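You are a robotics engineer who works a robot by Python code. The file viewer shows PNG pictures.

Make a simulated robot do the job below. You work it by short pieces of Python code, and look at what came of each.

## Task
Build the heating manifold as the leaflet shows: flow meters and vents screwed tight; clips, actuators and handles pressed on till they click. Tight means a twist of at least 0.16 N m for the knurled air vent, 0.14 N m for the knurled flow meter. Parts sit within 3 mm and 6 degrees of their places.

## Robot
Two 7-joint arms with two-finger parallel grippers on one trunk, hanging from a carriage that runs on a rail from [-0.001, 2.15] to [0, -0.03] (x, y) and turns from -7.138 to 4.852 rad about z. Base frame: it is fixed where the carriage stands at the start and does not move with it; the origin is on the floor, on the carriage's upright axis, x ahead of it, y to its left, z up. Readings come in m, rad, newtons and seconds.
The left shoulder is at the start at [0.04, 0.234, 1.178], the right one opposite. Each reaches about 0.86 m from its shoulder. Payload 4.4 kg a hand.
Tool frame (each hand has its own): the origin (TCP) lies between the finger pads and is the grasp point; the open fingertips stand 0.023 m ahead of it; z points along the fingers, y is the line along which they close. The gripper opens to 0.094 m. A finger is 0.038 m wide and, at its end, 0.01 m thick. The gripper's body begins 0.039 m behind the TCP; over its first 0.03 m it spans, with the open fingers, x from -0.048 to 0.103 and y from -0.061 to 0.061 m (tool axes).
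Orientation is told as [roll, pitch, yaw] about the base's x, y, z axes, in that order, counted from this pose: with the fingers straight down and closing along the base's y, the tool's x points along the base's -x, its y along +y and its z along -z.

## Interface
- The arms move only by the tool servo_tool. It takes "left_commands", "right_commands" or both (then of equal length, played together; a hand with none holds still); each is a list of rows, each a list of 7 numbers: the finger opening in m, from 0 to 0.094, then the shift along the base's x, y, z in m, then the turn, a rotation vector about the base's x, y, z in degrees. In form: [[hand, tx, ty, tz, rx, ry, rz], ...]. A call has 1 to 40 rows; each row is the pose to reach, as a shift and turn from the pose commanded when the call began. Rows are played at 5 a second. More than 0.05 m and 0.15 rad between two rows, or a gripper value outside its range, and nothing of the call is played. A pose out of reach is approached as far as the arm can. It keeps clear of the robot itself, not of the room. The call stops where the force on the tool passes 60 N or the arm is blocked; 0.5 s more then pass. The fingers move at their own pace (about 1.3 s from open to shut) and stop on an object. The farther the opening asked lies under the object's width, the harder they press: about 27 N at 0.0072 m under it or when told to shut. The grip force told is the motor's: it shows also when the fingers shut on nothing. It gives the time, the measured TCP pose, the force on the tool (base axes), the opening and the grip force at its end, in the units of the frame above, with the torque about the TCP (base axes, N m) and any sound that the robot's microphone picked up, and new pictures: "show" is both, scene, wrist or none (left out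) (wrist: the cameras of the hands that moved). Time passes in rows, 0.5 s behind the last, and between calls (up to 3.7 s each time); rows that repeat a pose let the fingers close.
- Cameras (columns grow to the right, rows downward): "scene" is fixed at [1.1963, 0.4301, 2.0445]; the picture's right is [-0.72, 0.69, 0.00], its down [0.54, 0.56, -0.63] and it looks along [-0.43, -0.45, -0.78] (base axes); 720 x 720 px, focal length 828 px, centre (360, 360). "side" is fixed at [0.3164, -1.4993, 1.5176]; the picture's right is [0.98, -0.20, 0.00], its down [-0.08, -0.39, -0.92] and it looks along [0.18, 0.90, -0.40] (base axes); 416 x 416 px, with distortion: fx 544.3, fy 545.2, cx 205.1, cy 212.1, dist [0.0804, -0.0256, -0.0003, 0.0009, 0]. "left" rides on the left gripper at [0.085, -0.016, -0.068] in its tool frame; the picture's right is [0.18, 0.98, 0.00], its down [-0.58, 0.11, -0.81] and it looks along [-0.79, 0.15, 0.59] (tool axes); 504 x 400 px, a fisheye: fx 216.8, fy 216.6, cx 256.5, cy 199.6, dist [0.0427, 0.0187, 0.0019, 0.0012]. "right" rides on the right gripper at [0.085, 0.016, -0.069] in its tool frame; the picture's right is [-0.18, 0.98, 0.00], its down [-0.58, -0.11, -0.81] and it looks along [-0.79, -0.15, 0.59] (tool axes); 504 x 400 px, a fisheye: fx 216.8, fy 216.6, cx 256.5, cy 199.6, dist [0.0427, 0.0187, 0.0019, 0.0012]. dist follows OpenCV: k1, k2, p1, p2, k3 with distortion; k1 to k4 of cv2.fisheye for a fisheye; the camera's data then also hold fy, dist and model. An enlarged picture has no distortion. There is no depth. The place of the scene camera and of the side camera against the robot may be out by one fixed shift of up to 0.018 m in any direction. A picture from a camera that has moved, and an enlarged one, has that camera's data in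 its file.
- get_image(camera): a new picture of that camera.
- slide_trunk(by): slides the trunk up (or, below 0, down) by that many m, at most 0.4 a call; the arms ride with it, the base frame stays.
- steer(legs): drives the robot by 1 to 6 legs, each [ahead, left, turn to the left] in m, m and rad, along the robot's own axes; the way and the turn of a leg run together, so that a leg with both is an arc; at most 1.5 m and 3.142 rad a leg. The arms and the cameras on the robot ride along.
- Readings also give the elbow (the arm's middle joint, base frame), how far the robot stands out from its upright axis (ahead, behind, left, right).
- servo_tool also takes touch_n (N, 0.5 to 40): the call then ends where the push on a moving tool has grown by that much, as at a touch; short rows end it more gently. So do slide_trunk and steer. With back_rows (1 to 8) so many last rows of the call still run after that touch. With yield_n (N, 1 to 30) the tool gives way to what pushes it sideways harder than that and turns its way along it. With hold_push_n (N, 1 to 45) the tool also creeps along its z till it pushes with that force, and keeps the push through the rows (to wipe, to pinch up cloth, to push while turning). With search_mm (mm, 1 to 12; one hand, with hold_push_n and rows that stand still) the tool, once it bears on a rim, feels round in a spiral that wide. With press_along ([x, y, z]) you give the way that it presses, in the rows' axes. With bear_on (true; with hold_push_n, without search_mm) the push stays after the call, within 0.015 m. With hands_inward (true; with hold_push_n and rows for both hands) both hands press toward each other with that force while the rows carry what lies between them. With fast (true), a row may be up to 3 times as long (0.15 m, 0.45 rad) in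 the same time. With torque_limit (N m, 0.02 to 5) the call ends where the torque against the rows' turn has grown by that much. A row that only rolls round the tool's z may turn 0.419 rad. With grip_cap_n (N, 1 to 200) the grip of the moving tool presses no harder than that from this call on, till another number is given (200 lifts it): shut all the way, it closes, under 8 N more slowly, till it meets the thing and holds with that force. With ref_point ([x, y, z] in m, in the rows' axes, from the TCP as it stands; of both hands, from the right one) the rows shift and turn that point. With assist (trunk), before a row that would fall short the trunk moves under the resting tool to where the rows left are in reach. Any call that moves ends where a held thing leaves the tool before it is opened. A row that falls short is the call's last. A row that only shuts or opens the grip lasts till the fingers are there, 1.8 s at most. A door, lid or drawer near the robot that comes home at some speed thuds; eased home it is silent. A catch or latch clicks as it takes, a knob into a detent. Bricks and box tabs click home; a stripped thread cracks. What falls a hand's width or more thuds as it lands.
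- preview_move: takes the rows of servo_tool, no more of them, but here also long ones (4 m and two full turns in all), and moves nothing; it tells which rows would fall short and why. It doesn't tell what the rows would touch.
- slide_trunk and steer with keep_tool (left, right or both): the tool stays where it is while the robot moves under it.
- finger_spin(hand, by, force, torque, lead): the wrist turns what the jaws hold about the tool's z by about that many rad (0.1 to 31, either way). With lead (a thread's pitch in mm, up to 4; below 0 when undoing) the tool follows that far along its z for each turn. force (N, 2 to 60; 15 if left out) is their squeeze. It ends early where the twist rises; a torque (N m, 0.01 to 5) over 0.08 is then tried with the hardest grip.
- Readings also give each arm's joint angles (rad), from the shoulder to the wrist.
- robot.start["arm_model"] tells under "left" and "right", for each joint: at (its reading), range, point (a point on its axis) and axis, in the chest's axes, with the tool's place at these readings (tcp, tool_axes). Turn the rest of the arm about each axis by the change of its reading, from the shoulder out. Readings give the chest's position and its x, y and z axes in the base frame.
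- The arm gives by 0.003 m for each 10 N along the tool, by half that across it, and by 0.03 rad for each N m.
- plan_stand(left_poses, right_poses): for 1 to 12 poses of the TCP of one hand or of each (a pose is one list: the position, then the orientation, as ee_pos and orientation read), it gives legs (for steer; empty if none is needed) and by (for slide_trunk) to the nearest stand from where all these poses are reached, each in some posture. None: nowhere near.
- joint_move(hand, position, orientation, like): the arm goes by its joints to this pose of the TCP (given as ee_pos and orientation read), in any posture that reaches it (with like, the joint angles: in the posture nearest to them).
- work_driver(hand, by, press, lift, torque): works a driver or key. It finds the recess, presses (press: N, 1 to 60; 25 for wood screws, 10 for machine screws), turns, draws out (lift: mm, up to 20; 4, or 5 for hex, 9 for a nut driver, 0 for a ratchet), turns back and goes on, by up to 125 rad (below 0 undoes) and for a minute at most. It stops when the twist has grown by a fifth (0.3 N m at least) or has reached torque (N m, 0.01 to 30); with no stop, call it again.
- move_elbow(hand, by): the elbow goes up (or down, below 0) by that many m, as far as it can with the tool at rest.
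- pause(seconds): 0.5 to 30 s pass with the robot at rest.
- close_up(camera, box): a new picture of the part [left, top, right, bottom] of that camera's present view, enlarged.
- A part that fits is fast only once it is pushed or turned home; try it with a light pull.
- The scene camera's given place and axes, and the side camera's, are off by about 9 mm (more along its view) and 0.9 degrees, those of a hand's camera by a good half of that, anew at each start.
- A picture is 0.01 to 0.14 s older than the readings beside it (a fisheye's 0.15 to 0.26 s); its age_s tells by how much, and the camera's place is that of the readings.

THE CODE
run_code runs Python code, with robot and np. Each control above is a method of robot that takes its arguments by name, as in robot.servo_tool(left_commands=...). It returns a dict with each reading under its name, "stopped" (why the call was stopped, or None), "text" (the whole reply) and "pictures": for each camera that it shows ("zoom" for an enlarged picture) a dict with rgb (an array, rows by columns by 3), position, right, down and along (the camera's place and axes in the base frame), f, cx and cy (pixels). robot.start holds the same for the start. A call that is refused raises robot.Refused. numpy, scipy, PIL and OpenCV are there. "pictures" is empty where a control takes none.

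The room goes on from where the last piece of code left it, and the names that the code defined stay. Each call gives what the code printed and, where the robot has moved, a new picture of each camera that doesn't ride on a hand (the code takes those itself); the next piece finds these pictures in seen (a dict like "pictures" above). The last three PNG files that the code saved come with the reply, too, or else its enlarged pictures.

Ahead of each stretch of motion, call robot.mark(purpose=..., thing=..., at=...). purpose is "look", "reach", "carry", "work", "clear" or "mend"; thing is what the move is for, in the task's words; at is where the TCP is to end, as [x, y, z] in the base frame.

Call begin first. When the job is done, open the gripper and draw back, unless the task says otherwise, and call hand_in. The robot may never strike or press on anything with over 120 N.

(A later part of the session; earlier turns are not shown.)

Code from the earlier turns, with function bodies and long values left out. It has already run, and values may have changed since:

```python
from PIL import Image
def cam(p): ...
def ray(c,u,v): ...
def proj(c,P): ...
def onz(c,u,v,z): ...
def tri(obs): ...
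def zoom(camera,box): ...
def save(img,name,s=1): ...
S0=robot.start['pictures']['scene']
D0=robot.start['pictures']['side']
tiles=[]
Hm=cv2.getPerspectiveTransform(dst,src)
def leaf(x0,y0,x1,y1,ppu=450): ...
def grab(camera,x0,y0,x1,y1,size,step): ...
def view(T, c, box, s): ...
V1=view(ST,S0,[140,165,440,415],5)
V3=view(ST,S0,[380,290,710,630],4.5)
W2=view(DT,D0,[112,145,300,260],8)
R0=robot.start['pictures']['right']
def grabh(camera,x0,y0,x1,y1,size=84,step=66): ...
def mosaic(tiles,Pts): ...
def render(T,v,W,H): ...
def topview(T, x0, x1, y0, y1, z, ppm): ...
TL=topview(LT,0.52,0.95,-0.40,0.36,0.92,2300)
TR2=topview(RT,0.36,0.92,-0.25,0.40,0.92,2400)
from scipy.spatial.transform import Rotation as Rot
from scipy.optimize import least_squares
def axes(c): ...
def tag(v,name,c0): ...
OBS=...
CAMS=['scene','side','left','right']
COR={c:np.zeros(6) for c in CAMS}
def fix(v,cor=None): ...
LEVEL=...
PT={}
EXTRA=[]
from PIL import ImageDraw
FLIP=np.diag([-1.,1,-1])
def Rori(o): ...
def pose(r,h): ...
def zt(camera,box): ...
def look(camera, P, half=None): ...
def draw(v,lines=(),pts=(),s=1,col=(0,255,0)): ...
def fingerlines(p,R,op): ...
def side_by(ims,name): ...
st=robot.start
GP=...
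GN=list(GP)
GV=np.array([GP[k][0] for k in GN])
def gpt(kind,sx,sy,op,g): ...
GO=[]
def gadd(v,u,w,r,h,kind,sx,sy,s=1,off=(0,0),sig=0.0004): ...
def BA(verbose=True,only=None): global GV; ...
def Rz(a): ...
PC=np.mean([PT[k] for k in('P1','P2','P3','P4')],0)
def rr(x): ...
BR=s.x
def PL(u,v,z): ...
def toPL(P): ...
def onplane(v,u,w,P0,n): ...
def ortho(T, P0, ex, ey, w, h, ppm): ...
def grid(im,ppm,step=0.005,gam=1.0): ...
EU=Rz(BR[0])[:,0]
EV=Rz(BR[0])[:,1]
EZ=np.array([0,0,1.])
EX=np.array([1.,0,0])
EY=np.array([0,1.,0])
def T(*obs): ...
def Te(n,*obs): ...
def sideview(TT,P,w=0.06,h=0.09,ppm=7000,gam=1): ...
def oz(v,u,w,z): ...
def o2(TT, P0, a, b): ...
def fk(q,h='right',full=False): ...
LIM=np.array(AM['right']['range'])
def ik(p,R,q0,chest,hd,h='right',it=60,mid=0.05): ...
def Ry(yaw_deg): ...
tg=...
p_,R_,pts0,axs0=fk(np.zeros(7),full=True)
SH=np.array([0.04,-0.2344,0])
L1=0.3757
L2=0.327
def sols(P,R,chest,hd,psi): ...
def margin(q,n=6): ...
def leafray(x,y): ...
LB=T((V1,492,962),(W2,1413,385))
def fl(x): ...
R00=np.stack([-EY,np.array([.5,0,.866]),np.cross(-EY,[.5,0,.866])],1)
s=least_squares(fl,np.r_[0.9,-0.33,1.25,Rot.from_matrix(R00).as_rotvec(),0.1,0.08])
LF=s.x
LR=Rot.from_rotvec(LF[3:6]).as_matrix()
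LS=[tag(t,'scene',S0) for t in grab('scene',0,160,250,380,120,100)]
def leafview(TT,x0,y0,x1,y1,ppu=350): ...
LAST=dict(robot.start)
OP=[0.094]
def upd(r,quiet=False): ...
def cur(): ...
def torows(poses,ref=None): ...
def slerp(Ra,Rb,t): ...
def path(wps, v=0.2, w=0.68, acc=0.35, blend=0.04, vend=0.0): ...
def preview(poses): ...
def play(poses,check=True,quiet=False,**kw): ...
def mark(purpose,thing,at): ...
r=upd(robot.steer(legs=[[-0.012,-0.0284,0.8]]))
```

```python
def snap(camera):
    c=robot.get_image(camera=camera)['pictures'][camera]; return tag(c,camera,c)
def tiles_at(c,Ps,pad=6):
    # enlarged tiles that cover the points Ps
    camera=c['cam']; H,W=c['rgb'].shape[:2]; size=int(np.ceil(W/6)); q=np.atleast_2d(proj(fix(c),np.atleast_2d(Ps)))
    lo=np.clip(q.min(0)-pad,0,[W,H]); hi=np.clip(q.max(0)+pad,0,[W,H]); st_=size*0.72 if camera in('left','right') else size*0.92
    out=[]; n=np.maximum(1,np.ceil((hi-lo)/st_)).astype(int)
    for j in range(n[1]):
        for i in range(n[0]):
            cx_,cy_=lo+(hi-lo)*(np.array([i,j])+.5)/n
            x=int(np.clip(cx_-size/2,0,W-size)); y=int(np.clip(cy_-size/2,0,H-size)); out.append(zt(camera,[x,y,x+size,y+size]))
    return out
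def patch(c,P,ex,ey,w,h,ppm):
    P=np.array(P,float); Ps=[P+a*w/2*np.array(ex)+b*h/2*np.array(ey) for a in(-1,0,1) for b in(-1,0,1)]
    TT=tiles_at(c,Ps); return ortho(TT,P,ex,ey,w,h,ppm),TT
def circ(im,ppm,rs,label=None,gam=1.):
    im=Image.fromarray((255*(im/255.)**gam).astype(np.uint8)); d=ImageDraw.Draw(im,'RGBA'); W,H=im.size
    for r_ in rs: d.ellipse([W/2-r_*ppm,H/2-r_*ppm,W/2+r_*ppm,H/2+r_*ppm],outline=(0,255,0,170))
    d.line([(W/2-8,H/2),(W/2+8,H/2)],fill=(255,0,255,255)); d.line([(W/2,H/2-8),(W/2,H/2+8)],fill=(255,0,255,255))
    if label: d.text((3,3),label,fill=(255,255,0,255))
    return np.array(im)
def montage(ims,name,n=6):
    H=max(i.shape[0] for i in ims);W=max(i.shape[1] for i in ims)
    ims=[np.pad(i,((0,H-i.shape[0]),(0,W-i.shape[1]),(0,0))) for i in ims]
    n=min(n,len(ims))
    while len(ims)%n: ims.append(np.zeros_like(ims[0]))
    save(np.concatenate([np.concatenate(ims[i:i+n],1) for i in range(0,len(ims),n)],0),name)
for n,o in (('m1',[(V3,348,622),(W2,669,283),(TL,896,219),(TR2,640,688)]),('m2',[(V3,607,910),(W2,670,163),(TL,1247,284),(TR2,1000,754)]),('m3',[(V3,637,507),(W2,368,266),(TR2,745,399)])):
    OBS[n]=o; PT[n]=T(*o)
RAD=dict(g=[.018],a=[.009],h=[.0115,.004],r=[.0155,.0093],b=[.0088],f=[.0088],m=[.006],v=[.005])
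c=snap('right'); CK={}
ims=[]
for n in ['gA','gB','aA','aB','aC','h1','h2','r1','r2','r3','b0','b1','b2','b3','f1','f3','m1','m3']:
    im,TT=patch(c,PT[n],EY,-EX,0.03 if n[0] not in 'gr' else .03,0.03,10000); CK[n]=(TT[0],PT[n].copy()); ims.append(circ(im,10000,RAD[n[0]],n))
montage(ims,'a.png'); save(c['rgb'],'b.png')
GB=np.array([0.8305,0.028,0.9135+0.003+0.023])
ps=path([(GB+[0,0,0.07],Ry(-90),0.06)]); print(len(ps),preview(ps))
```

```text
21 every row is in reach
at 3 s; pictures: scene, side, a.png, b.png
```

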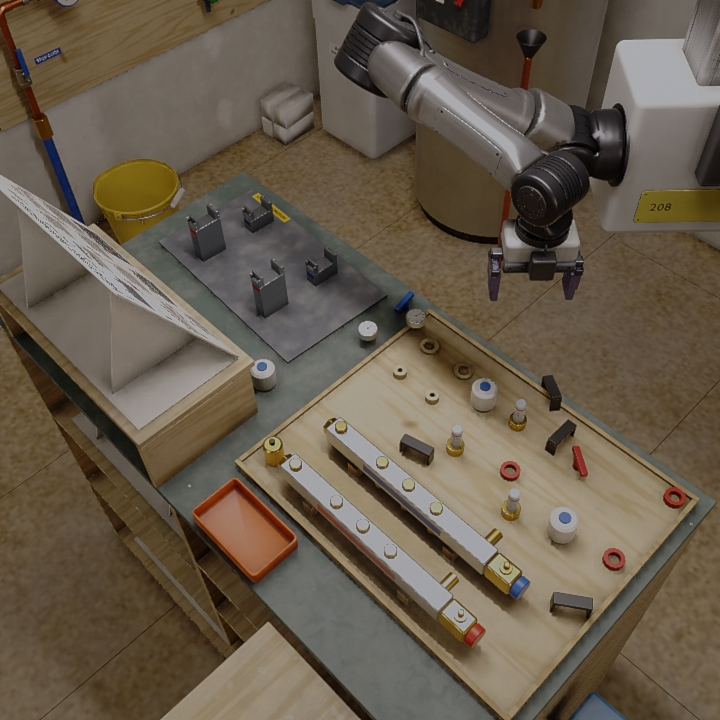

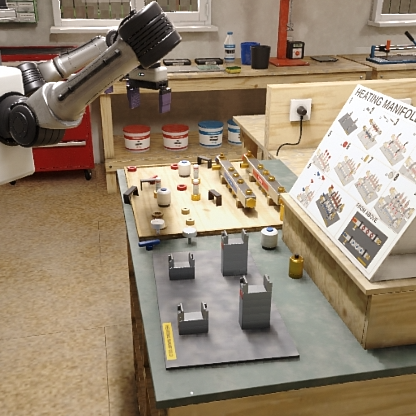

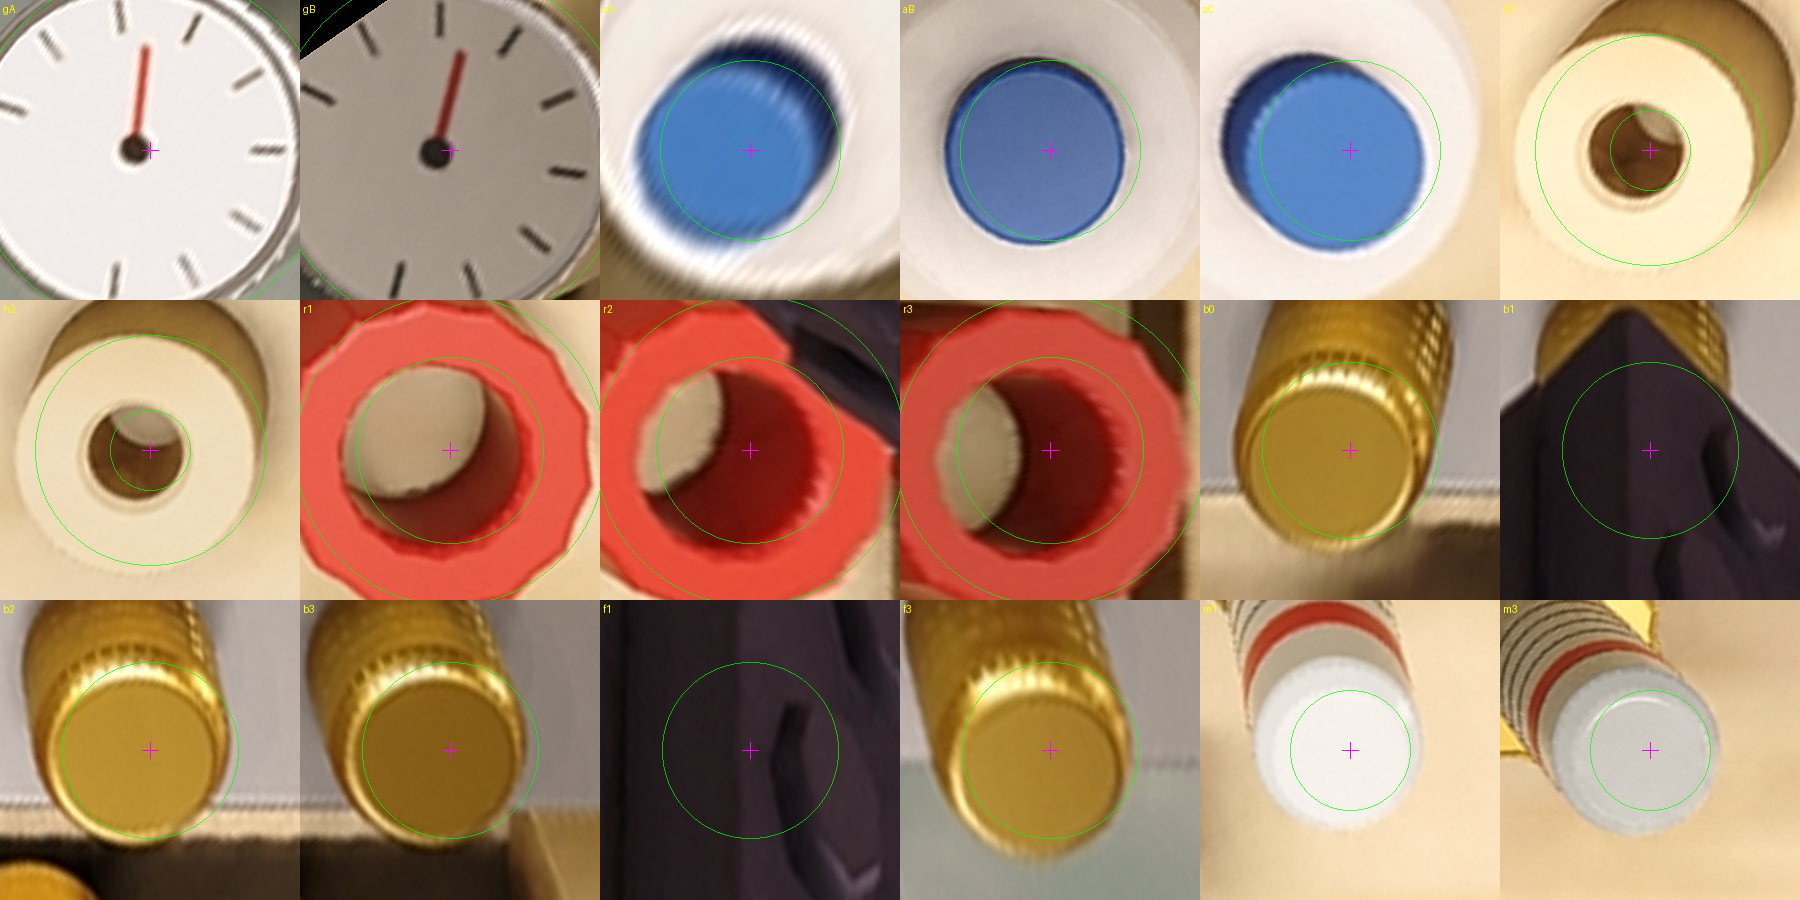

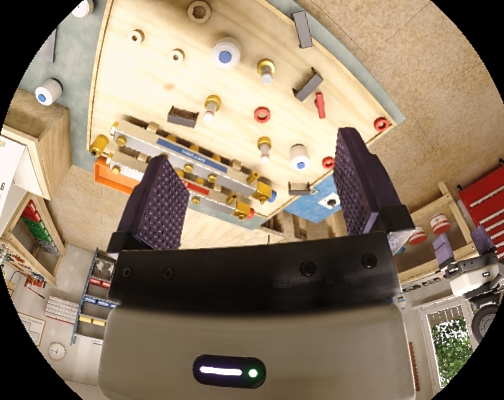

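```python
for r_,c_ in ((st,R0),(LAST,c)):
    p,R=pose(r_,'right'); print(np.round(R.T@(c_['position']-p),4),np.round(R.T@axes(c_),4).ravel())
def addobs(n,T0,P,du,dv,ex=EY,ey=-EX):
    # offset in mm (right, up) seen in an ortho patch about P
    Q=np.array(P)+(du*np.array(ex)+dv*np.array(ey))/1000; u,v=proj(fix(T0),Q); OBS.setdefault(n,[]).append((T0,u,v))
for n,(u,v) in dict(gA=(134,150),gB=(135,153),aB=(135,156),aC=(133,162),h1=(136,151),h2=(135,153),r1=(135,156),r3=(135,162),b0=(132,165),b2=(134,162),b3=(132,163),f3=(136,176),m1=(137,149),m3=(137,154)).items():
    addobs(n,*CK[n],(u-150)/10,(150-v)/10)
PE={}
def pkey(v): return (v['cam'],)+tuple(np.round(v['position'],4))
def BA(only=(),sp=0.0004,sr=0.0009):
    global GV
    names=list(OBS); idx={n:i for i,n in enumerate(names)}; NG=len(GN)
    keys=[None]
    def kk(k):
        if k not in keys: keys.append(k)
        return keys.index(k)
    O=[(idx[n],CAMS.index(o[0]['cam']),o[0]['position'],o[0]['R0'],o[0]['R0'].T@ray(o[0],o[1],o[2]),(o[3] if len(o)>3 else 0.0004),kk(pkey(o[0])) if o[0]['cam'] in('left','right') else 0) for n in names for o in OBS[n]]
    O+=[(len(names)+i,CAMS.index(o[0]['cam']),o[0]['position'],o[0]['R0'],o[0]['R0'].T@ray(o[0],o[1],o[2]),o[9]+(0.0003 if o[0]['cam'] in('scene','side') else 0),0) for i,o in enumerate(GO)]
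    NK=len(keys)-1; o1=24+NG; o0=o1+6*NK
    x0=np.concatenate([COR[c] for c in CAMS]+[GV]+[PE.get(k,np.zeros(6)) for k in keys[1:]]+[PT[n] if n in PT else tri([(fix(o[0]),o[1],o[2]) for o in OBS[n]])[0] for n in names])
    pi,ci,pos,RR,dd,sg,ki=[np.array([o[j] for o in O]) for j in range(7)]
    sig=np.array([[.012]*3+[.012]*3]*2+[[.004]*3+[.007]*3]*2); g0=np.array([GP[k] for k in GN])
    def res(x,raw=False):
        C=x[:24].reshape(4,6);g=x[24:o1];E=np.vstack([np.zeros(6),x[o1:o0].reshape(-1,6)]);P=x[o0:].reshape(-1,3)
        P=np.vstack([P]+[o[3]+o[4]@gpt(o[6],o[7],o[8],o[5],g) for o in GO])
        Q=Rot.from_rotvec(C[:,3:]).as_matrix()
        p=pos+np.einsum('nij,nj->ni',RR,C[ci,:3])+E[ki,:3]; d=np.einsum('nij,njk,nk->ni',RR,Q[ci],dd); d=d+np.cross(E[ki,3:],d); d/=np.linalg.norm(d,axis=1)[:,None]
        e=P[pi]-p; e=e-d*np.sum(e*d,1)[:,None]
        if raw: return e
        r=[(e/sg[:,None]).ravel(),(C/sig).ravel(),(g-g0[:,0])/g0[:,1],(E[1:]/np.array([sp]*3+[sr]*3)).ravel()]
        for gr in LEVEL:
            z=np.array([P[idx[n],2] for n in gr if n in idx]); r.append((z-z.mean())/0.0003)
        for f in EXTRA: r.append(np.atleast_1d(f(C,{n:P[idx[n]] for n in names})))
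        return np.concatenate(r)
    s=least_squares(res,x0,loss='soft_l1',f_scale=2,x_scale=0.001,max_nfev=25)
    for i,c in enumerate(CAMS): COR[c]=s.x[6*i:6*i+6]
    GV=s.x[24:o1]
    for i,k in enumerate(keys[1:]): PE[k]=s.x[o1+6*i:o1+6+6*i]; print(' pose',k[0],np.round(k[1:],2),np.round(PE[k]*1000,1))
    for n in names: PT[n]=s.x[o0+3*idx[n]:o0+3+3*idx[n]]
    e=np.linalg.norm(res(s.x,True),axis=1)*1000
    sd=np.sqrt(np.diag(np.linalg.inv(s.jac.T@s.jac)))*1000
    for c in CAMS: print(c,np.round(COR[c][:3]*1000,1),np.round(np.degrees(COR[c][3:]),2))
    print(dict(zip(GN,np.round(GV*1000,1).tolist())))
    for n in only: print(n,np.round(PT[n],4),np.round(e[pi==idx[n]],1),'sd',np.round(sd[o0+3*idx[n]:o0+3+3*idx[n]],1))
    print(np.round(e[pi>=len(names)],1),'rms',np.sqrt(np.mean(e**2)))
BA(['gA','aC','r3','b2','f0','f2','fs','P1','P3','m1'])
```

```text
[ 0.0847  0.0153 -0.068 ] [-0.1829 -0.5818 -0.7925  0.9831 -0.1075 -0.148   0.0008 -0.8062  0.5916]
[ 0.0851  0.0158 -0.0676] [-0.1838 -0.5808 -0.793   0.9829 -0.1084 -0.1485  0.0003 -0.8068  0.5908]
 pose right [ 0.27 -0.31  1.26] [-0.   0.1 -0.3 -0.7 -0.2 -1. ]
 pose right [ 0.41 -0.06  1.26] [-0.1  0.5 -0.1  0.5  0.8  1.2]
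 pose left [0.56 0.02 1.21] [-0.1 -0.3  0.3  0.4  0.2 -0.6]
scene [-16.5   4.5  12.6] [-0.21 -0.67  1.28]
side [10.6  4.7 -6.5] [-0.31  0.14 -0.08]
left [-3.5 -0.7  1.6] [ 0.34 -0.23  0.2 ]
right [ 2.6 -1.6 -0.7] [0.27 0.04 0.07]
{'fa': 10.2, 'fb': 15.2, 'fc': -32.5, 'd': 26.7, 'e1': 21.5, 'e2': 39.3, 'bz': -48.3, 'xt': 18.8, 'dl': 1.0, 'zt': 22.9}
gA [ 0.5412 -0.2776  0.9168] [0.3 0.2 0.2 0.2] sd [0.5 0.4 0.9]
aC [0.6095 0.199  0.9392] [0.2 0.4 0.2 0.1 0.3] sd [0.5 0.6 0.9]
r3 [0.4411 0.2877 0.8996] [0.1 0.3 0.1] sd [0.6 0.7 0.9]
b2 [0.7351 0.0048 0.9561] [0.3 0.7 0.7 0.  0.2] sd [0.5 0.4 0.9]
f0 [ 0.8301 -0.1409  0.957 ] [0.1 0.3] sd [0.6 0.6 0.9]
f2 [0.8305 0.0046 0.9572] [0.5 0.1 0.5] sd [0.6 0.5 0.9]
fs [0.8312 0.1908 0.9638] [0.1 0.3 0.2] sd [0.6 0.6 0.9]
P1 [ 0.4381 -0.3286  0.8855] [0.8 0.2 0.4] sd [0.5 0.5 0.9]
P3 [ 0.6547 -0.7616  0.8854] [0.5 0.5] sd [0.8 0.9 1. ]
m1 [ 0.6081 -0.0112  0.9493] [0.2 0.4 0.4 0.8 0.5] sd [0.4 0.4 0.9]
[0.2 0.5 0.2 0.2 0.1 0.3 0.7 0.6 0.2 0.4 0.4 0.4 0.2 0.4 0.5 0.4 0.  0.1 0.  0.1 0.1 0.  0.1 0.  0.3 0.1 0.1 0.1] rms 0.34668438621663994
at 3 s; pictures: none, as the robot has not moved
```

```python
def base():
    A=np.array(LAST['chest axes']); return np.array(LAST['chest position']),np.arctan2(A[0,1],A[0,0])
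def posture(P,R,psi,sg=1,chest=None,hd=None):
    if chest is None: chest,hd=base()
    out=[]
    for br,s_,q,e in sols(P,R,chest,hd,np.radians(psi)):
        if s_!=sg: continue
        q=q.copy(); q[3]+=0.176
        m=margin(q,7).min()
        qq,err,el=ik(P,R,np.clip(q,LIM[:,0],LIM[:,1]),chest,hd,it=25,mid=0); out.append((margin(qq,7).min()-100*err,qq,err,el))
    return max(out,key=lambda a:a[0]) if out else None
def ori(R): return [float(x) for x in Rot.from_matrix(R@FLIP).as_euler('xyz')]
H0=np.array([0.8305,0.028,1.03])
for psi in (50,70,90,110):
    m,q,err,el=posture(H0,Ry(-90),psi); print(psi,round(m,2),np.round(q,2),np.round(el,2))
m,qT,err,el=posture(H0,Ry(-90),80)
q0=np.array(LAST['right_joint angles']); ch,hd=base()
for t in np.linspace(0,1,9):
    p,R,pts,_=fk(q0+(qT-q0)*t,full=True); print(np.round(ch+Rz(hd)@p,3),np.round(Rz(hd)@R[:,2],2),np.round(ch+Rz(hd)@pts[3],2))
for n,P in (('tall',PL(.06,.013,1.0)),('low',PL(-.06,.013,.95)),('ventF',PL(.06,-.155,1.04)),('ventR',PL(-.06,-.155,.99)),('c2',[.42,.03,.925]),('hb',[.4355,-.287,.905]),('r3',[.441,.288,.915])):
    for psi in (60,90):
        m,q,err,el=posture(P,Ry(-90),psi); print(n,psi,round(m,2),np.round(q,2),np.round(el,2))
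```

```text
50 0.1 [ 1.94  0.78 -2.47  0.85 -0.94  1.31 -0.92] [ 0.56 -0.15  1.26]
70 0.53 [ 1.79  0.86 -2.04  0.85 -1.26  1.45 -0.85] [ 0.57 -0.16  1.22]
90 0.42 [ 1.6   0.89 -1.59  0.85 -1.56  1.59 -0.82] [ 0.57 -0.17  1.19]
110 0.27 [ 1.41  0.87 -1.13  0.85 -1.86  1.73 -0.84] [ 0.57 -0.16  1.15]
[ 0.48  -0.008  1.189] [ 0.  0. -1.] [ 0.45 -0.33  1.39]
[ 0.562 -0.055  1.195] [-0.01  0.17 -0.99] [ 0.45 -0.39  1.34]
[ 0.63  -0.103  1.167] [-0.04  0.3  -0.95] [ 0.45 -0.42  1.28]
[ 0.681 -0.128  1.112] [-0.09  0.39 -0.92] [ 0.47 -0.42  1.22]
[ 0.718 -0.12   1.049] [-0.15  0.42 -0.9 ] [ 0.49 -0.4   1.17]
[ 0.744 -0.086  0.995] [-0.21  0.39 -0.9 ] [ 0.52 -0.35  1.14]
[ 0.767 -0.041  0.968] [-0.22  0.3  -0.93] [ 0.55 -0.29  1.13]
[0.795 0.001 0.976] [-0.16  0.16 -0.97] [ 0.56 -0.23  1.16]
[0.83  0.028 1.03 ] [ 0. -0. -1.] [ 0.57 -0.17  1.2 ]
tall 60 0.36 [ 1.04  2.21 -1.58  1.5  -1.2   1.17 -1.56] [ 0.3  -0.51  1.28]
tall 90 0.35 [ 1.61  2.22 -1.62  1.5  -1.59  1.55 -1.49] [ 0.28 -0.53  1.17]
low 60 0.11 [ 1.19  2.46 -1.8   1.85 -1.39  1.04 -1.47] [ 0.2  -0.53  1.27]
low 90 0.02 [ 1.68  2.54 -1.74  1.85 -1.69  1.5  -1.45] [ 0.16 -0.54  1.14]
ventF 60 0.49 [ 1.13  2.08 -1.67  0.76 -1.07  1.4  -2.15] [ 0.34 -0.5   1.24]
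ventF 90 0.4 [ 1.5   2.08 -1.5   0.76 -1.55  1.6  -2.09] [ 0.33 -0.51  1.19]
ventR 60 0.15 [ 1.24  2.41 -1.83  1.26 -1.16  1.21 -2.04] [ 0.22 -0.53  1.26]
ventR 90 0.11 [ 1.62  2.46 -1.62  1.26 -1.6   1.54 -1.98] [ 0.19 -0.54  1.16]
c2 60 0.1 [ 2.01  0.96 -2.44  2.41 -1.79  1.05  0.63] [ 0.56 -0.21  1.25]
c2 90 0.1 [ 1.23  1.14 -1.52  2.41 -1.86  1.5   0.51] [ 0.55 -0.27  1.12]
hb 60 0.04 [ 1.21  2.21 -1.87  2.47 -1.92  1.04 -0.45] [ 0.29 -0.52  1.24]
hb 90 0.04 [ 1.84  2.4  -2.09  2.47 -1.96  1.52 -0.64] [ 0.22 -0.53  1.09]
r3 60 0.39 [ 1.79  0.36 -2.18  1.64 -1.38  1.04  0.39] [0.52 0.01 1.24]
r3 90 0.56 [ 1.41  0.48 -1.63  1.64 -1.72  1.45  0.4 ] [ 0.54 -0.02  1.12]
at 3 s; pictures: none, as the robot has not moved
```

```python
YB=np.degrees(BR[0])
def U(P,z): return np.array([P[0],P[1],z])
GF=np.array([0.8305,0.028,0.9405]); GR=np.array([0.7351,0.028,0.9405])
TF=PL(BR[2],BR[3]+0.023,0.9955); TRt=PL(BR[1],BR[3]+0.023,0.9453)
seq=[(U(GF,1.01),Ry(-90),.06),(GF,Ry(-90),.06),(U(GF,1.04),Ry(-90),0),([.63,-.1,1.07],Ry(-90),0),(U(TF,1.06),Ry(-90+YB),0),(TF,Ry(-90+YB),0),(U(TF,1.07),Ry(-90+YB),.06),(U(GR,1.03),Ry(-90),.06),(GR,Ry(-90),.06),(U(GR,1.04),Ry(-90),0),([.52,-.2,1.04],Ry(-90),0),(U(TRt,1.02),Ry(-90+YB),0),(TRt,Ry(-90+YB),0)]
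print(preview(seq))
```

```text
right hand would fall short: row 2 (row 2: joint 1, 2 at its end (1 is at the shoulder); short by 0.045 m and 0.0 rad; another posture of the arm reaches the last pose; with assist the robot looks for a place from which the rows are in reach)
at 3 s; pictures: scene, side
```

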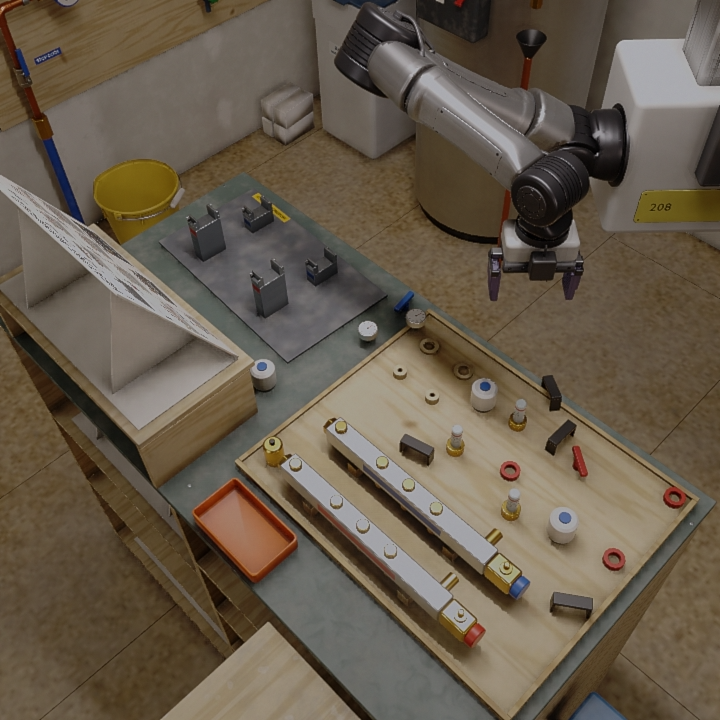

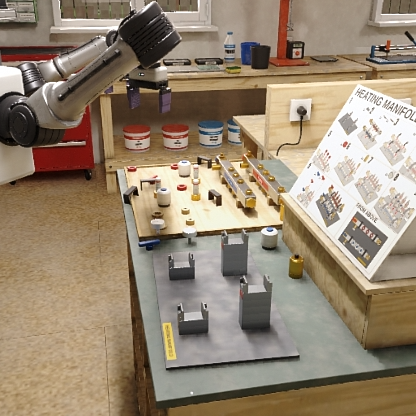

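```python
H0=np.array([0.825,0.028,1.12])
m,qT,err,el=posture(H0,Ry(-90),80); print(m,np.round(qT,2),el)
zs=[]
for t in np.linspace(0,1,9):
    p,R,pts,_=fk(q0+(qT-q0)*t,full=True); zs.append((ch+Rz(hd)@p)[2]); print(np.round(ch+Rz(hd)@p,3),np.round(ch+Rz(hd)@pts[3],2))
assert min(zs)>1.03
mark('reach','flow bar',GF)
r=upd(robot.joint_move(hand='right',position=H0.tolist(),orientation=ori(Ry(-90)),like=qT.tolist()))
print(preview(seq))
c=snap('right'); ims=[]
for n in ['gA','aA','aB','h1','h2','r1','b0','b1','b2','b3','f0','f1','f2','f3','m1','m3','vB','P2']:
    im,TT=patch(c,PT[n],EY,-EX,0.03,0.03,10000); CK[n]=(TT[0],PT[n].copy()); ims.append(circ(im,10000,RAD.get(n[0],[]),n))
montage(ims,'a.png'); save(c['rgb'],'b.png')
```

```text
0.360629200862928 [ 1.88  0.86 -1.9   0.82 -1.36  1.65 -0.84] [ 0.56345487 -0.16583798  1.25097205]
[ 0.48  -0.008  1.189] [ 0.45 -0.33  1.39]
[ 0.562 -0.059  1.199] [ 0.45 -0.39  1.34]
[ 0.628 -0.108  1.174] [ 0.45 -0.42  1.28]
[ 0.677 -0.13   1.122] [ 0.47 -0.42  1.22]
[ 0.714 -0.117  1.066] [ 0.49 -0.39  1.17]
[ 0.741 -0.077  1.025] [ 0.52 -0.34  1.15]
[ 0.765 -0.028  1.014] [ 0.55 -0.28  1.15]
[0.794 0.011 1.042] [ 0.57 -0.22  1.19]
[0.825 0.028 1.12 ] [ 0.56 -0.17  1.25]
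Traceback (most recent call last):
  File "code24", line 7, in <module>
    assert min(zs)>1.03
           ^^^^^^^^^^^^
AssertionError
at 3 s; pictures: none, as the robot has not moved
```

```python
H0=np.array([0.80,0.028,1.15])
m,qT,err,el=posture(H0,Ry(-90),85); print(m,np.round(qT,2),el)
zs=[(ch+Rz(hd)@fk(q0+(qT-q0)*t)[0])[2] for t in np.linspace(0,1,19)]; print(min(zs))
assert min(zs)>1.02
mark('reach','flow bar',GF)
r=upd(robot.joint_move(hand='right',position=H0.tolist(),orientation=ori(Ry(-90)),like=qT.tolist()))
print(preview(seq))
c=snap('right'); ims=[]
for n in ['gA','aA','aB','h1','h2','r1','b0','b1','b2','b3','f0','f1','f2','f3','m1','m3','vB','P2']:
    im,TT=patch(c,PT[n],EY,-EX,0.03,0.03,10000); CK[n]=(TT[0],PT[n].copy()); ims.append(circ(im,10000,RAD.get(n[0],[]),n))
montage(ims,'a.png'); save(c['rgb'],'b.png')
```

```text
0.2901189423730369 [ 1.93  0.91 -1.83  0.97 -1.41  1.72 -0.74] [ 0.56081845 -0.18876662  1.25954857]
1.050028700399432
t7.9 p [0.7997, 0.0281, 1.1507] o [  0.2   0.  -89.9] F [0.2, -0.2, 0.0] M [-0.02, 0.0, 0.02] op 0.0938 g 0.1 q [ 1.96  0.91 -1.87  0.97 -1.39  1.71 -0.74] el [ 0.56 -0.19  1.26] ch 1.1757 | stop: None
every row is in reach
at 8 s; pictures: scene, side, a.png, b.png
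```

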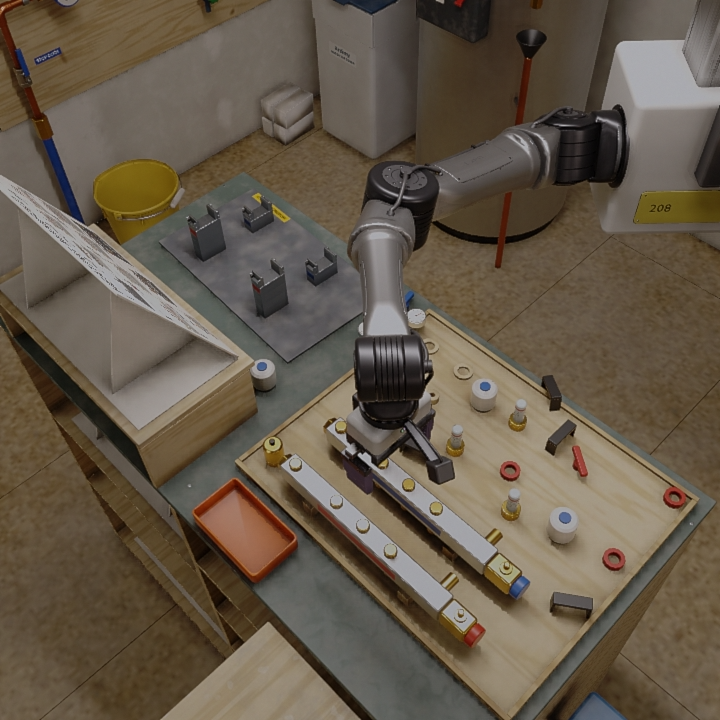

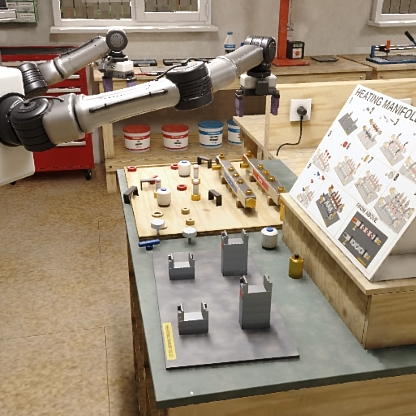

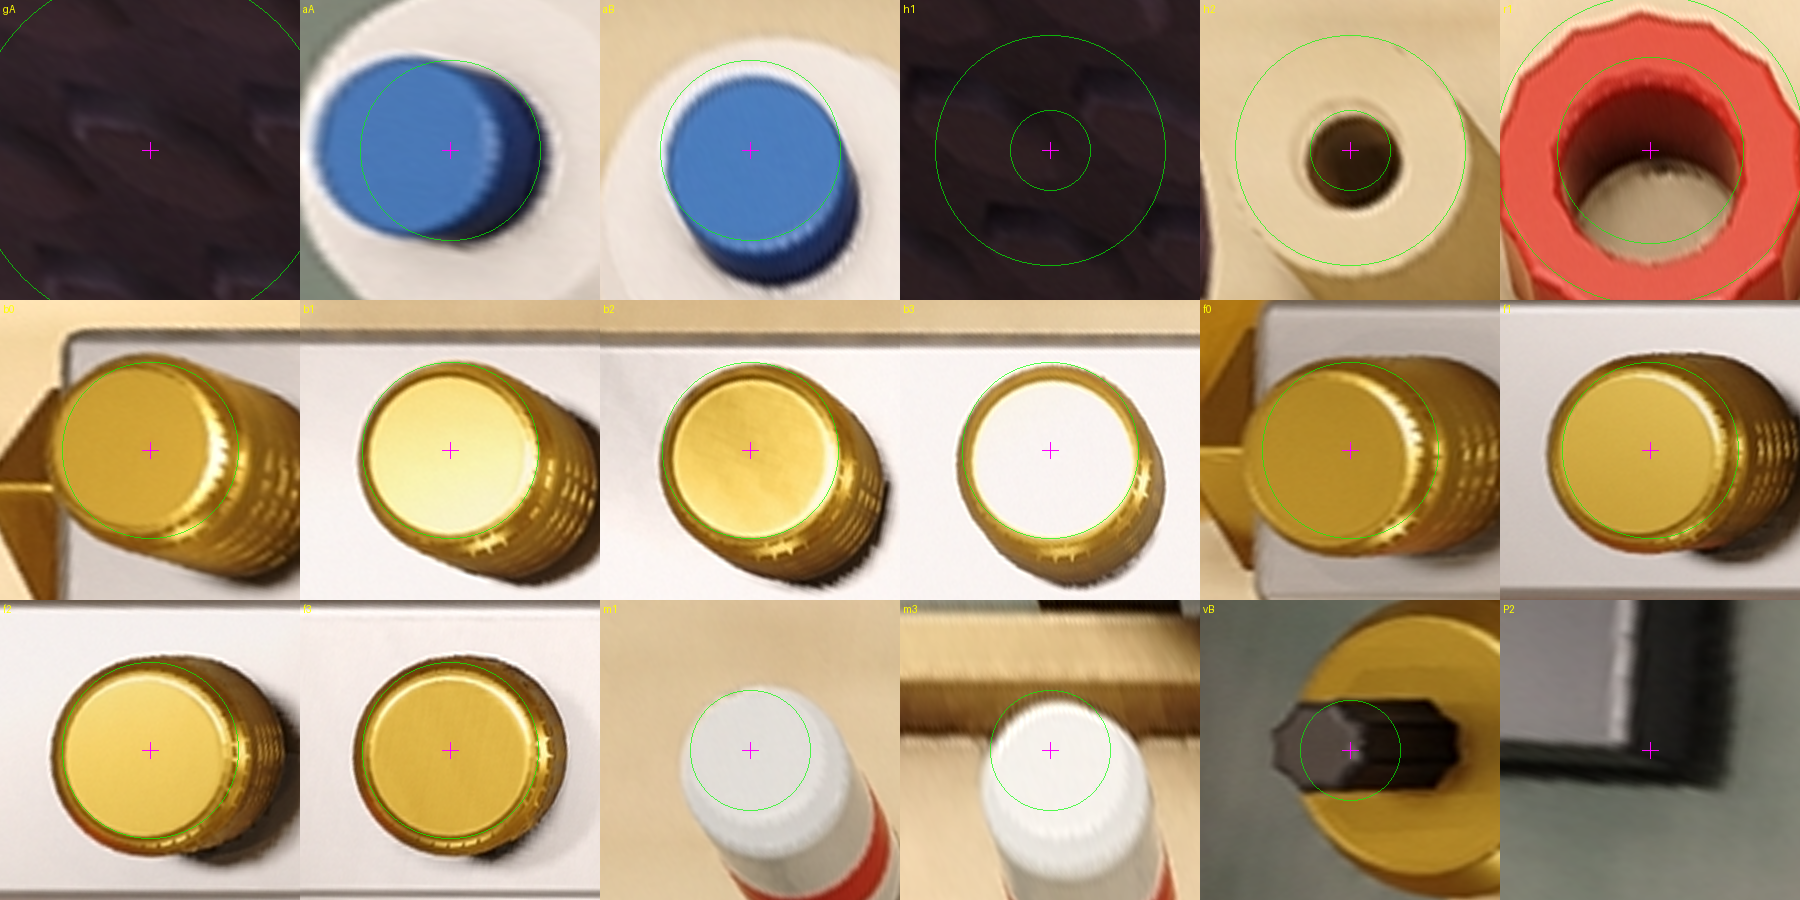

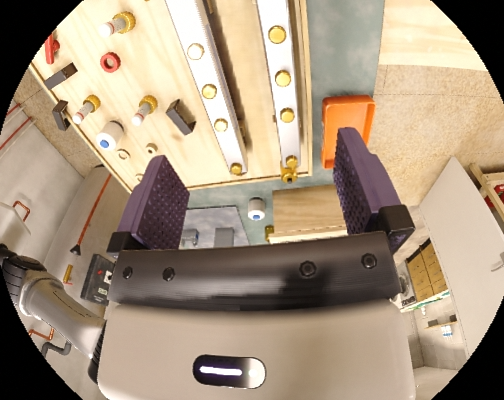

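```python
for n,(u,v) in dict(aA=(105,148),aB=(155,163),h2=(153,156),r1=(150,165),b0=(133,146),b1=(147,156),b2=(150,159),b3=(153,159),f0=(128,155),f1=(138,154),f2=(144,155),f3=(149,156),vB=(116,147),P2=(127,145)).items():
    addobs(n,*CK[n],(u-150)/10,(150-v)/10)
def gcheck(name='a.png'):
    global GCK
    p,R=cur(); ims=[]; GCK=[]
    for camera in('scene','side'):
        c=snap(camera); C=fix(c)['position']
        for kind in('f','e1','e2'):
            for sx in(1,-1):
                for sy in(1,-1):
                    P=p+R@gpt(kind,sx,sy,LAST['right_opening'],GV); n=R[:,1]*sy if kind=='f' else R[:,0]*sx
                    d=(C-P)/np.linalg.norm(C-P)
                    if n@d<0.3: continue
                    ex=np.cross(EZ,d); ex/=np.linalg.norm(ex); ey=np.cross(d,ex)
                    im,TT=patch(c,P,ex,ey,0.02,0.02,10000); ims.append(circ(im,10000,[.003],'%d %s %s %d %d'%(len(GCK),camera,kind,sx,sy),gam=.55)); GCK.append((TT[0],P,ex,ey,kind,sx,sy,dict(LAST)))
    montage(ims,name,8)
def gput(i,u,v):
    T0,P,ex,ey,kind,sx,sy,r=GCK[i]; a,b=proj(fix(T0),P+ex*(u-100)/1e4+ey*(100-v)/1e4); gadd(T0,a,b,r,'right',kind,sx,sy)
gcheck()
BA(['gA','aC','r3','b2','f0','f2','fs','P1','P3','m1'])
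```

```text
pose right [ 0.27 -0.31  1.26] [-0.   0.1 -0.1 -0.4 -1.2 -1.5]
 pose right [ 0.41 -0.06  1.26] [-0.   0.5 -0.   0.7  0.7  0.6]
 pose left [0.56 0.02 1.21] [-0.2 -0.2  0.3  0.1  0.1 -0.6]
 pose right [0.81 0.11 1.22] [-0.  -0.1 -0.2  1.4  0.8  0.9]
scene [-14.8   4.   12.1] [-0.23 -0.76  1.35]
side [10.4  4.  -6.7] [-0.34  0.16 -0.13]
left [-3.5 -0.8  1.9] [ 0.32 -0.27  0.18]
right [ 2.6 -1.5 -0.4] [ 0.32  0.02 -0.01]
{'fa': 10.2, 'fb': 15.4, 'fc': -32.4, 'd': 26.5, 'e1': 21.5, 'e2': 39.2, 'bz': -48.1, 'xt': 18.7, 'dl': 0.9, 'zt': 22.9}
gA [ 0.5416 -0.2779  0.9168] [0.2 0.2 0.2 0.1] sd [0.4 0.4 0.8]
aC [0.6098 0.199  0.9388] [0.2 0.4 0.3 0.1 0.3] sd [0.4 0.5 0.8]
r3 [0.4415 0.2876 0.8991] [0.  0.3 0.1] sd [0.5 0.6 0.8]
b2 [0.7355 0.0047 0.9559] [0.1 0.7 0.7 0.  0.1 0.3] sd [0.4 0.3 0.8]
f0 [ 0.8304 -0.1413  0.9571] [0.1 0.4 0.2] sd [0.4 0.5 0.8]
f2 [0.8308 0.0044 0.9572] [0.4 0.1 0.6 0.1] sd [0.4 0.4 0.8]
fs [0.8315 0.1907 0.9636] [0.1 0.3 0.3] sd [0.5 0.5 0.8]
P1 [ 0.4385 -0.3289  0.8855] [0.9 0.3 0.4] sd [0.4 0.5 0.9]
P3 [ 0.655  -0.7621  0.8858] [0.4 0.4] sd [0.7 0.8 0.9]
m1 [ 0.6084 -0.0114  0.9491] [0.3 0.4 0.4 0.8 0.5] sd [0.4 0.3 0.8]
[0.2 0.4 0.2 0.2 0.1 0.3 0.6 0.6 0.2 0.4 0.4 0.4 0.1 0.3 0.5 0.4 0.  0.1 0.1 0.1 0.1 0.1 0.1 0.  0.3 0.2 0.1 0.1] rms 0.34982958121411856
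at 8 s; pictures: a.png
```

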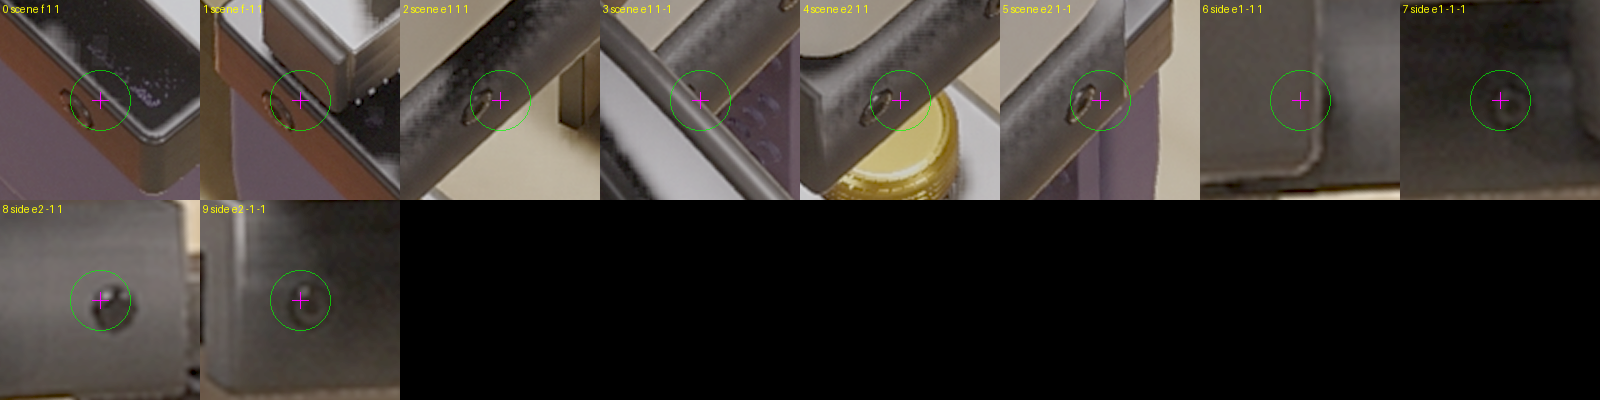

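```python
for i,u,v in ((0,76,108),(1,77,109),(2,79,106),(4,78,106),(5,82,103),(8,114,109),(9,107,104)): gput(i,u,v)
BA(['gA','aC','r3','b1','b2','b3','b0','bs','f0','f1','f2','f3','fs','P1','P3','m1'])
def refit():
    global PC,BR,EU,EV,YB
    PC=np.mean([PT[k] for k in('P1','P2','P3','P4')],0)
    s=least_squares(rr,BR,loss='soft_l1',f_scale=0.0005); BR=s.x; EU=Rz(BR[0])[:,0];EV=Rz(BR[0])[:,1]; YB=np.degrees(BR[0])
    print(PC,YB,np.round(BR[1:]*1000,1))
refit()
```

```text
pose right [ 0.27 -0.31  1.26] [ 0.1  0.1 -0.1 -0.3 -1.4 -1.3]
 pose right [ 0.41 -0.06  1.26] [-0.1  0.5 -0.   0.7  0.7  0.7]
 pose left [0.56 0.02 1.21] [-0.3 -0.1  0.5  0.   0.1 -0.4]
 pose right [0.81 0.11 1.22] [-0.3 -0.  -0.2  1.4  1.   0.7]
scene [-11.8   3.4  12.8] [-0.25 -0.87  1.37]
side [11.1  3.6 -5.4] [-0.34  0.13 -0.17]
left [-3.6 -0.6  1.8] [ 0.33 -0.24  0.16]
right [ 2.7 -1.4 -0.5] [ 0.3   0.04 -0.04]
{'fa': 10.1, 'fb': 16.2, 'fc': -32.9, 'd': 26.2, 'e1': 21.6, 'e2': 39.5, 'bz': -48.2, 'xt': 18.6, 'dl': 1.0, 'zt': 22.9}
gA [ 0.5416 -0.2777  0.9173] [0.2 0.2 0.2 0.1] sd [0.4 0.4 0.8]
aC [0.6095 0.1989 0.9392] [0.2 0.4 0.3 0.1 0.4] sd [0.4 0.5 0.8]
r3 [0.4413 0.2873 0.8995] [0.2 0.3 0.2] sd [0.5 0.6 0.8]
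b1 [ 0.7353 -0.05    0.9565] [0.2 0.6 0.8 0.3] sd [0.4 0.4 0.8]
b2 [0.7352 0.0049 0.9565] [0.1 0.7 0.7 0.  0.2 0.4] sd [0.3 0.3 0.8]
b3 [0.7352 0.0601 0.9565] [0.1 0.7 0.9 0.1 0.4 0.4] sd [0.4 0.3 0.8]
b0 [ 0.7352 -0.14    0.9578] [0.4 0.4 0.3 0.3 0.4] sd [0.3 0.4 0.8]
bs [0.7356 0.1904 0.9639] [0.3 0.5 0.3 0.5] sd [0.4 0.5 0.8]
f0 [ 0.8301 -0.141   0.9577] [0.2 0.4 0.2] sd [0.4 0.5 0.8]
f1 [ 0.8305 -0.0502  0.9578] [0.7 0.3 0.6 0.1] sd [0.4 0.4 0.8]
f2 [0.8304 0.0047 0.9578] [0.5 0.1 0.6 0.1] sd [0.4 0.4 0.8]
f3 [0.8305 0.0598 0.9579] [0.5 0.1 0.3 0.4 0.2] sd [0.4 0.4 0.8]
fs [0.8309 0.1908 0.9641] [0.1 0.3 0.4] sd [0.5 0.5 0.8]
P1 [ 0.4387 -0.3288  0.8861] [1.  0.3 0.4] sd [0.4 0.5 0.9]
P3 [ 0.6553 -0.7617  0.8866] [0.3 0.4] sd [0.6 0.8 0.9]
m1 [ 0.6082 -0.0113  0.9495] [0.3 0.4 0.4 0.8 0.4] sd [0.3 0.3 0.8]
[0.5 0.6 0.6 0.3 0.3 0.6 1.  1.  0.5 0.6 0.5 0.3 0.2 0.4 0.7 0.6 0.  0.1 0.1 0.1 0.1 0.1 0.  0.  0.3 0.1 0.1 0.1 0.6 0.6 0.8 0.8 0.7 0.9 0.6] rms 0.4023752989565014
[ 0.54688587 -0.54537613  0.88646459] -3.159593688798308 [-60.2  60.  -10.4 100.3  27.6  12.5  30.8  81.1   0.8]
at 8 s; pictures: none, as the robot has not moved
```

```python
def hold(op,n=1):
    p,R=cur(); return [(p,R,op)]*n
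GF=np.array([0.8305,0.028,0.941])
mark('reach','flow bar',GF)
ps=path([(U(GF,1.02),Ry(-90),.058),(GF,Ry(-90),.056)],v=0.16)
r=play(ps+[(GF,Ry(-90),0.02)])
c=snap('right'); save(c['rgb'],'b.png')
ims=[]
for n in ['f1','f2','f3']:
    im,TT=patch(c,PT[n],EY,-EX,0.04,0.04,10000); ims.append(circ(im,10000,RAD.get(n[0],[]),n))
montage(ims,'a.png')
```

```text
t11.0 p [0.8307, 0.0293, 0.9388] o [ -0.2  -0.2 -90.2] F [-0.2, 0.1, 0.1] M [-0.02, 0.0, 0.05] op 0.0336 g 26.8 q [ 1.56  0.86 -1.84  0.8  -1.38  1.36 -0.85] el [ 0.57 -0.16  1.17] ch 1.1758 | stop: None
    {"right joints allow a turn about the tool's z of": [3.84, -2.094]}
at 11 s; pictures: scene, side, b.png, a.png
```

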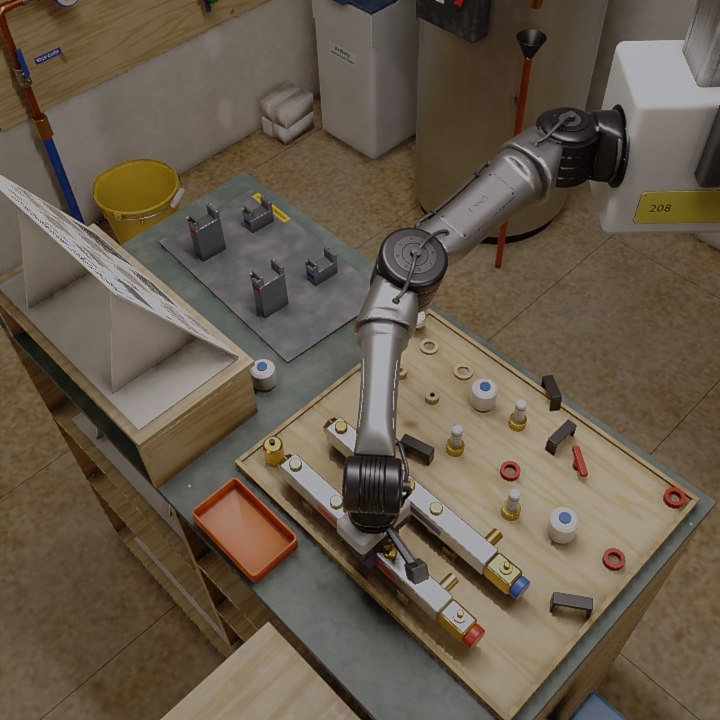

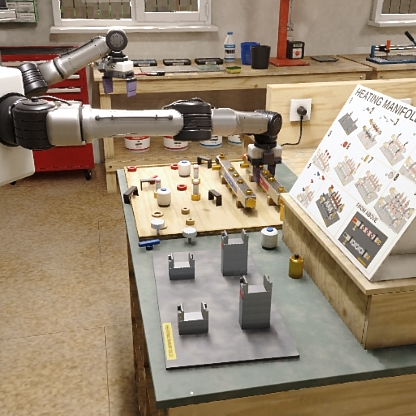

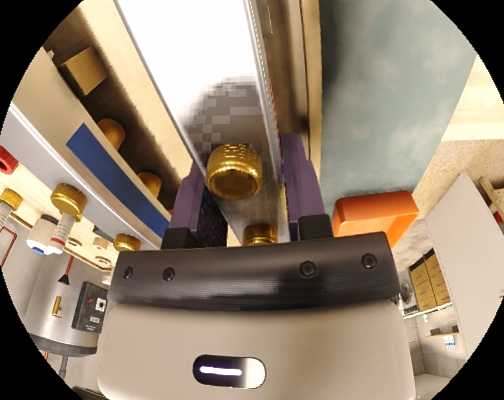

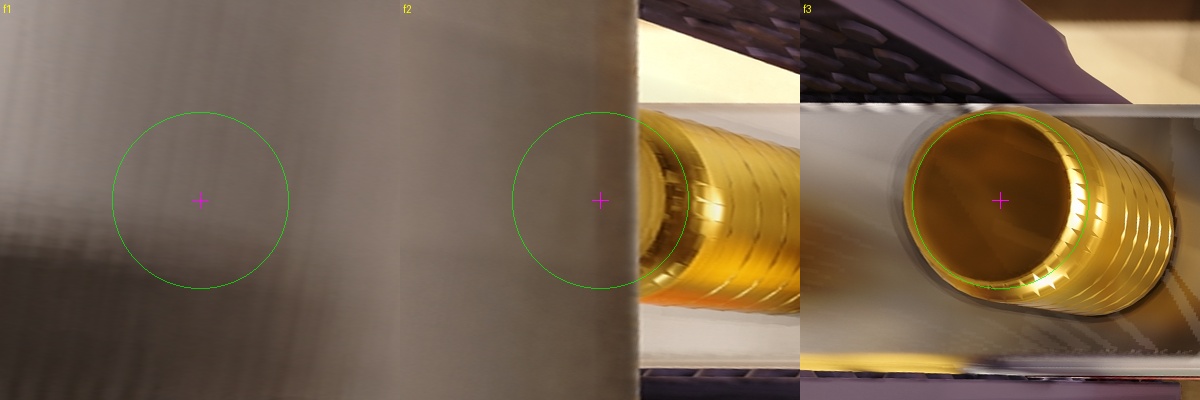

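```python
pG,RG=cur(); GRIP=dict(p=pG.copy(),R=RG.copy())
TF=PL(BR[2],BR[3]+0.024,0.993)
mark('carry','flow bar',TF)
r=play(path([(U(pG,1.025),RG,0.02)],v=0.12,vend=0.03))
c=snap('right'); p,R=cur()
Pn=p+R@RG.T@(PT['f3']-pG)
im,TT=patch(c,Pn,EY,-EX,0.04,0.04,10000); save(circ(im,10000,[.0088]),'a.png')
```

```text
t12.7 p [0.8306, 0.0293, 1.0265] o [ -0.3  -0.2 -90.3] F [-0.2, 0.2, -8.6] M [0.02, -0.01, 0.01] op 0.0336 g 26.0 q [ 1.7   0.88 -1.83  0.84 -1.4   1.51 -0.83] el [ 0.57 -0.17  1.2 ] ch 1.1791 | stop: None
    {"right joints allow a turn about the tool's z of": [3.84, -2.094]}
at 13 s; pictures: scene, side, a.png
```

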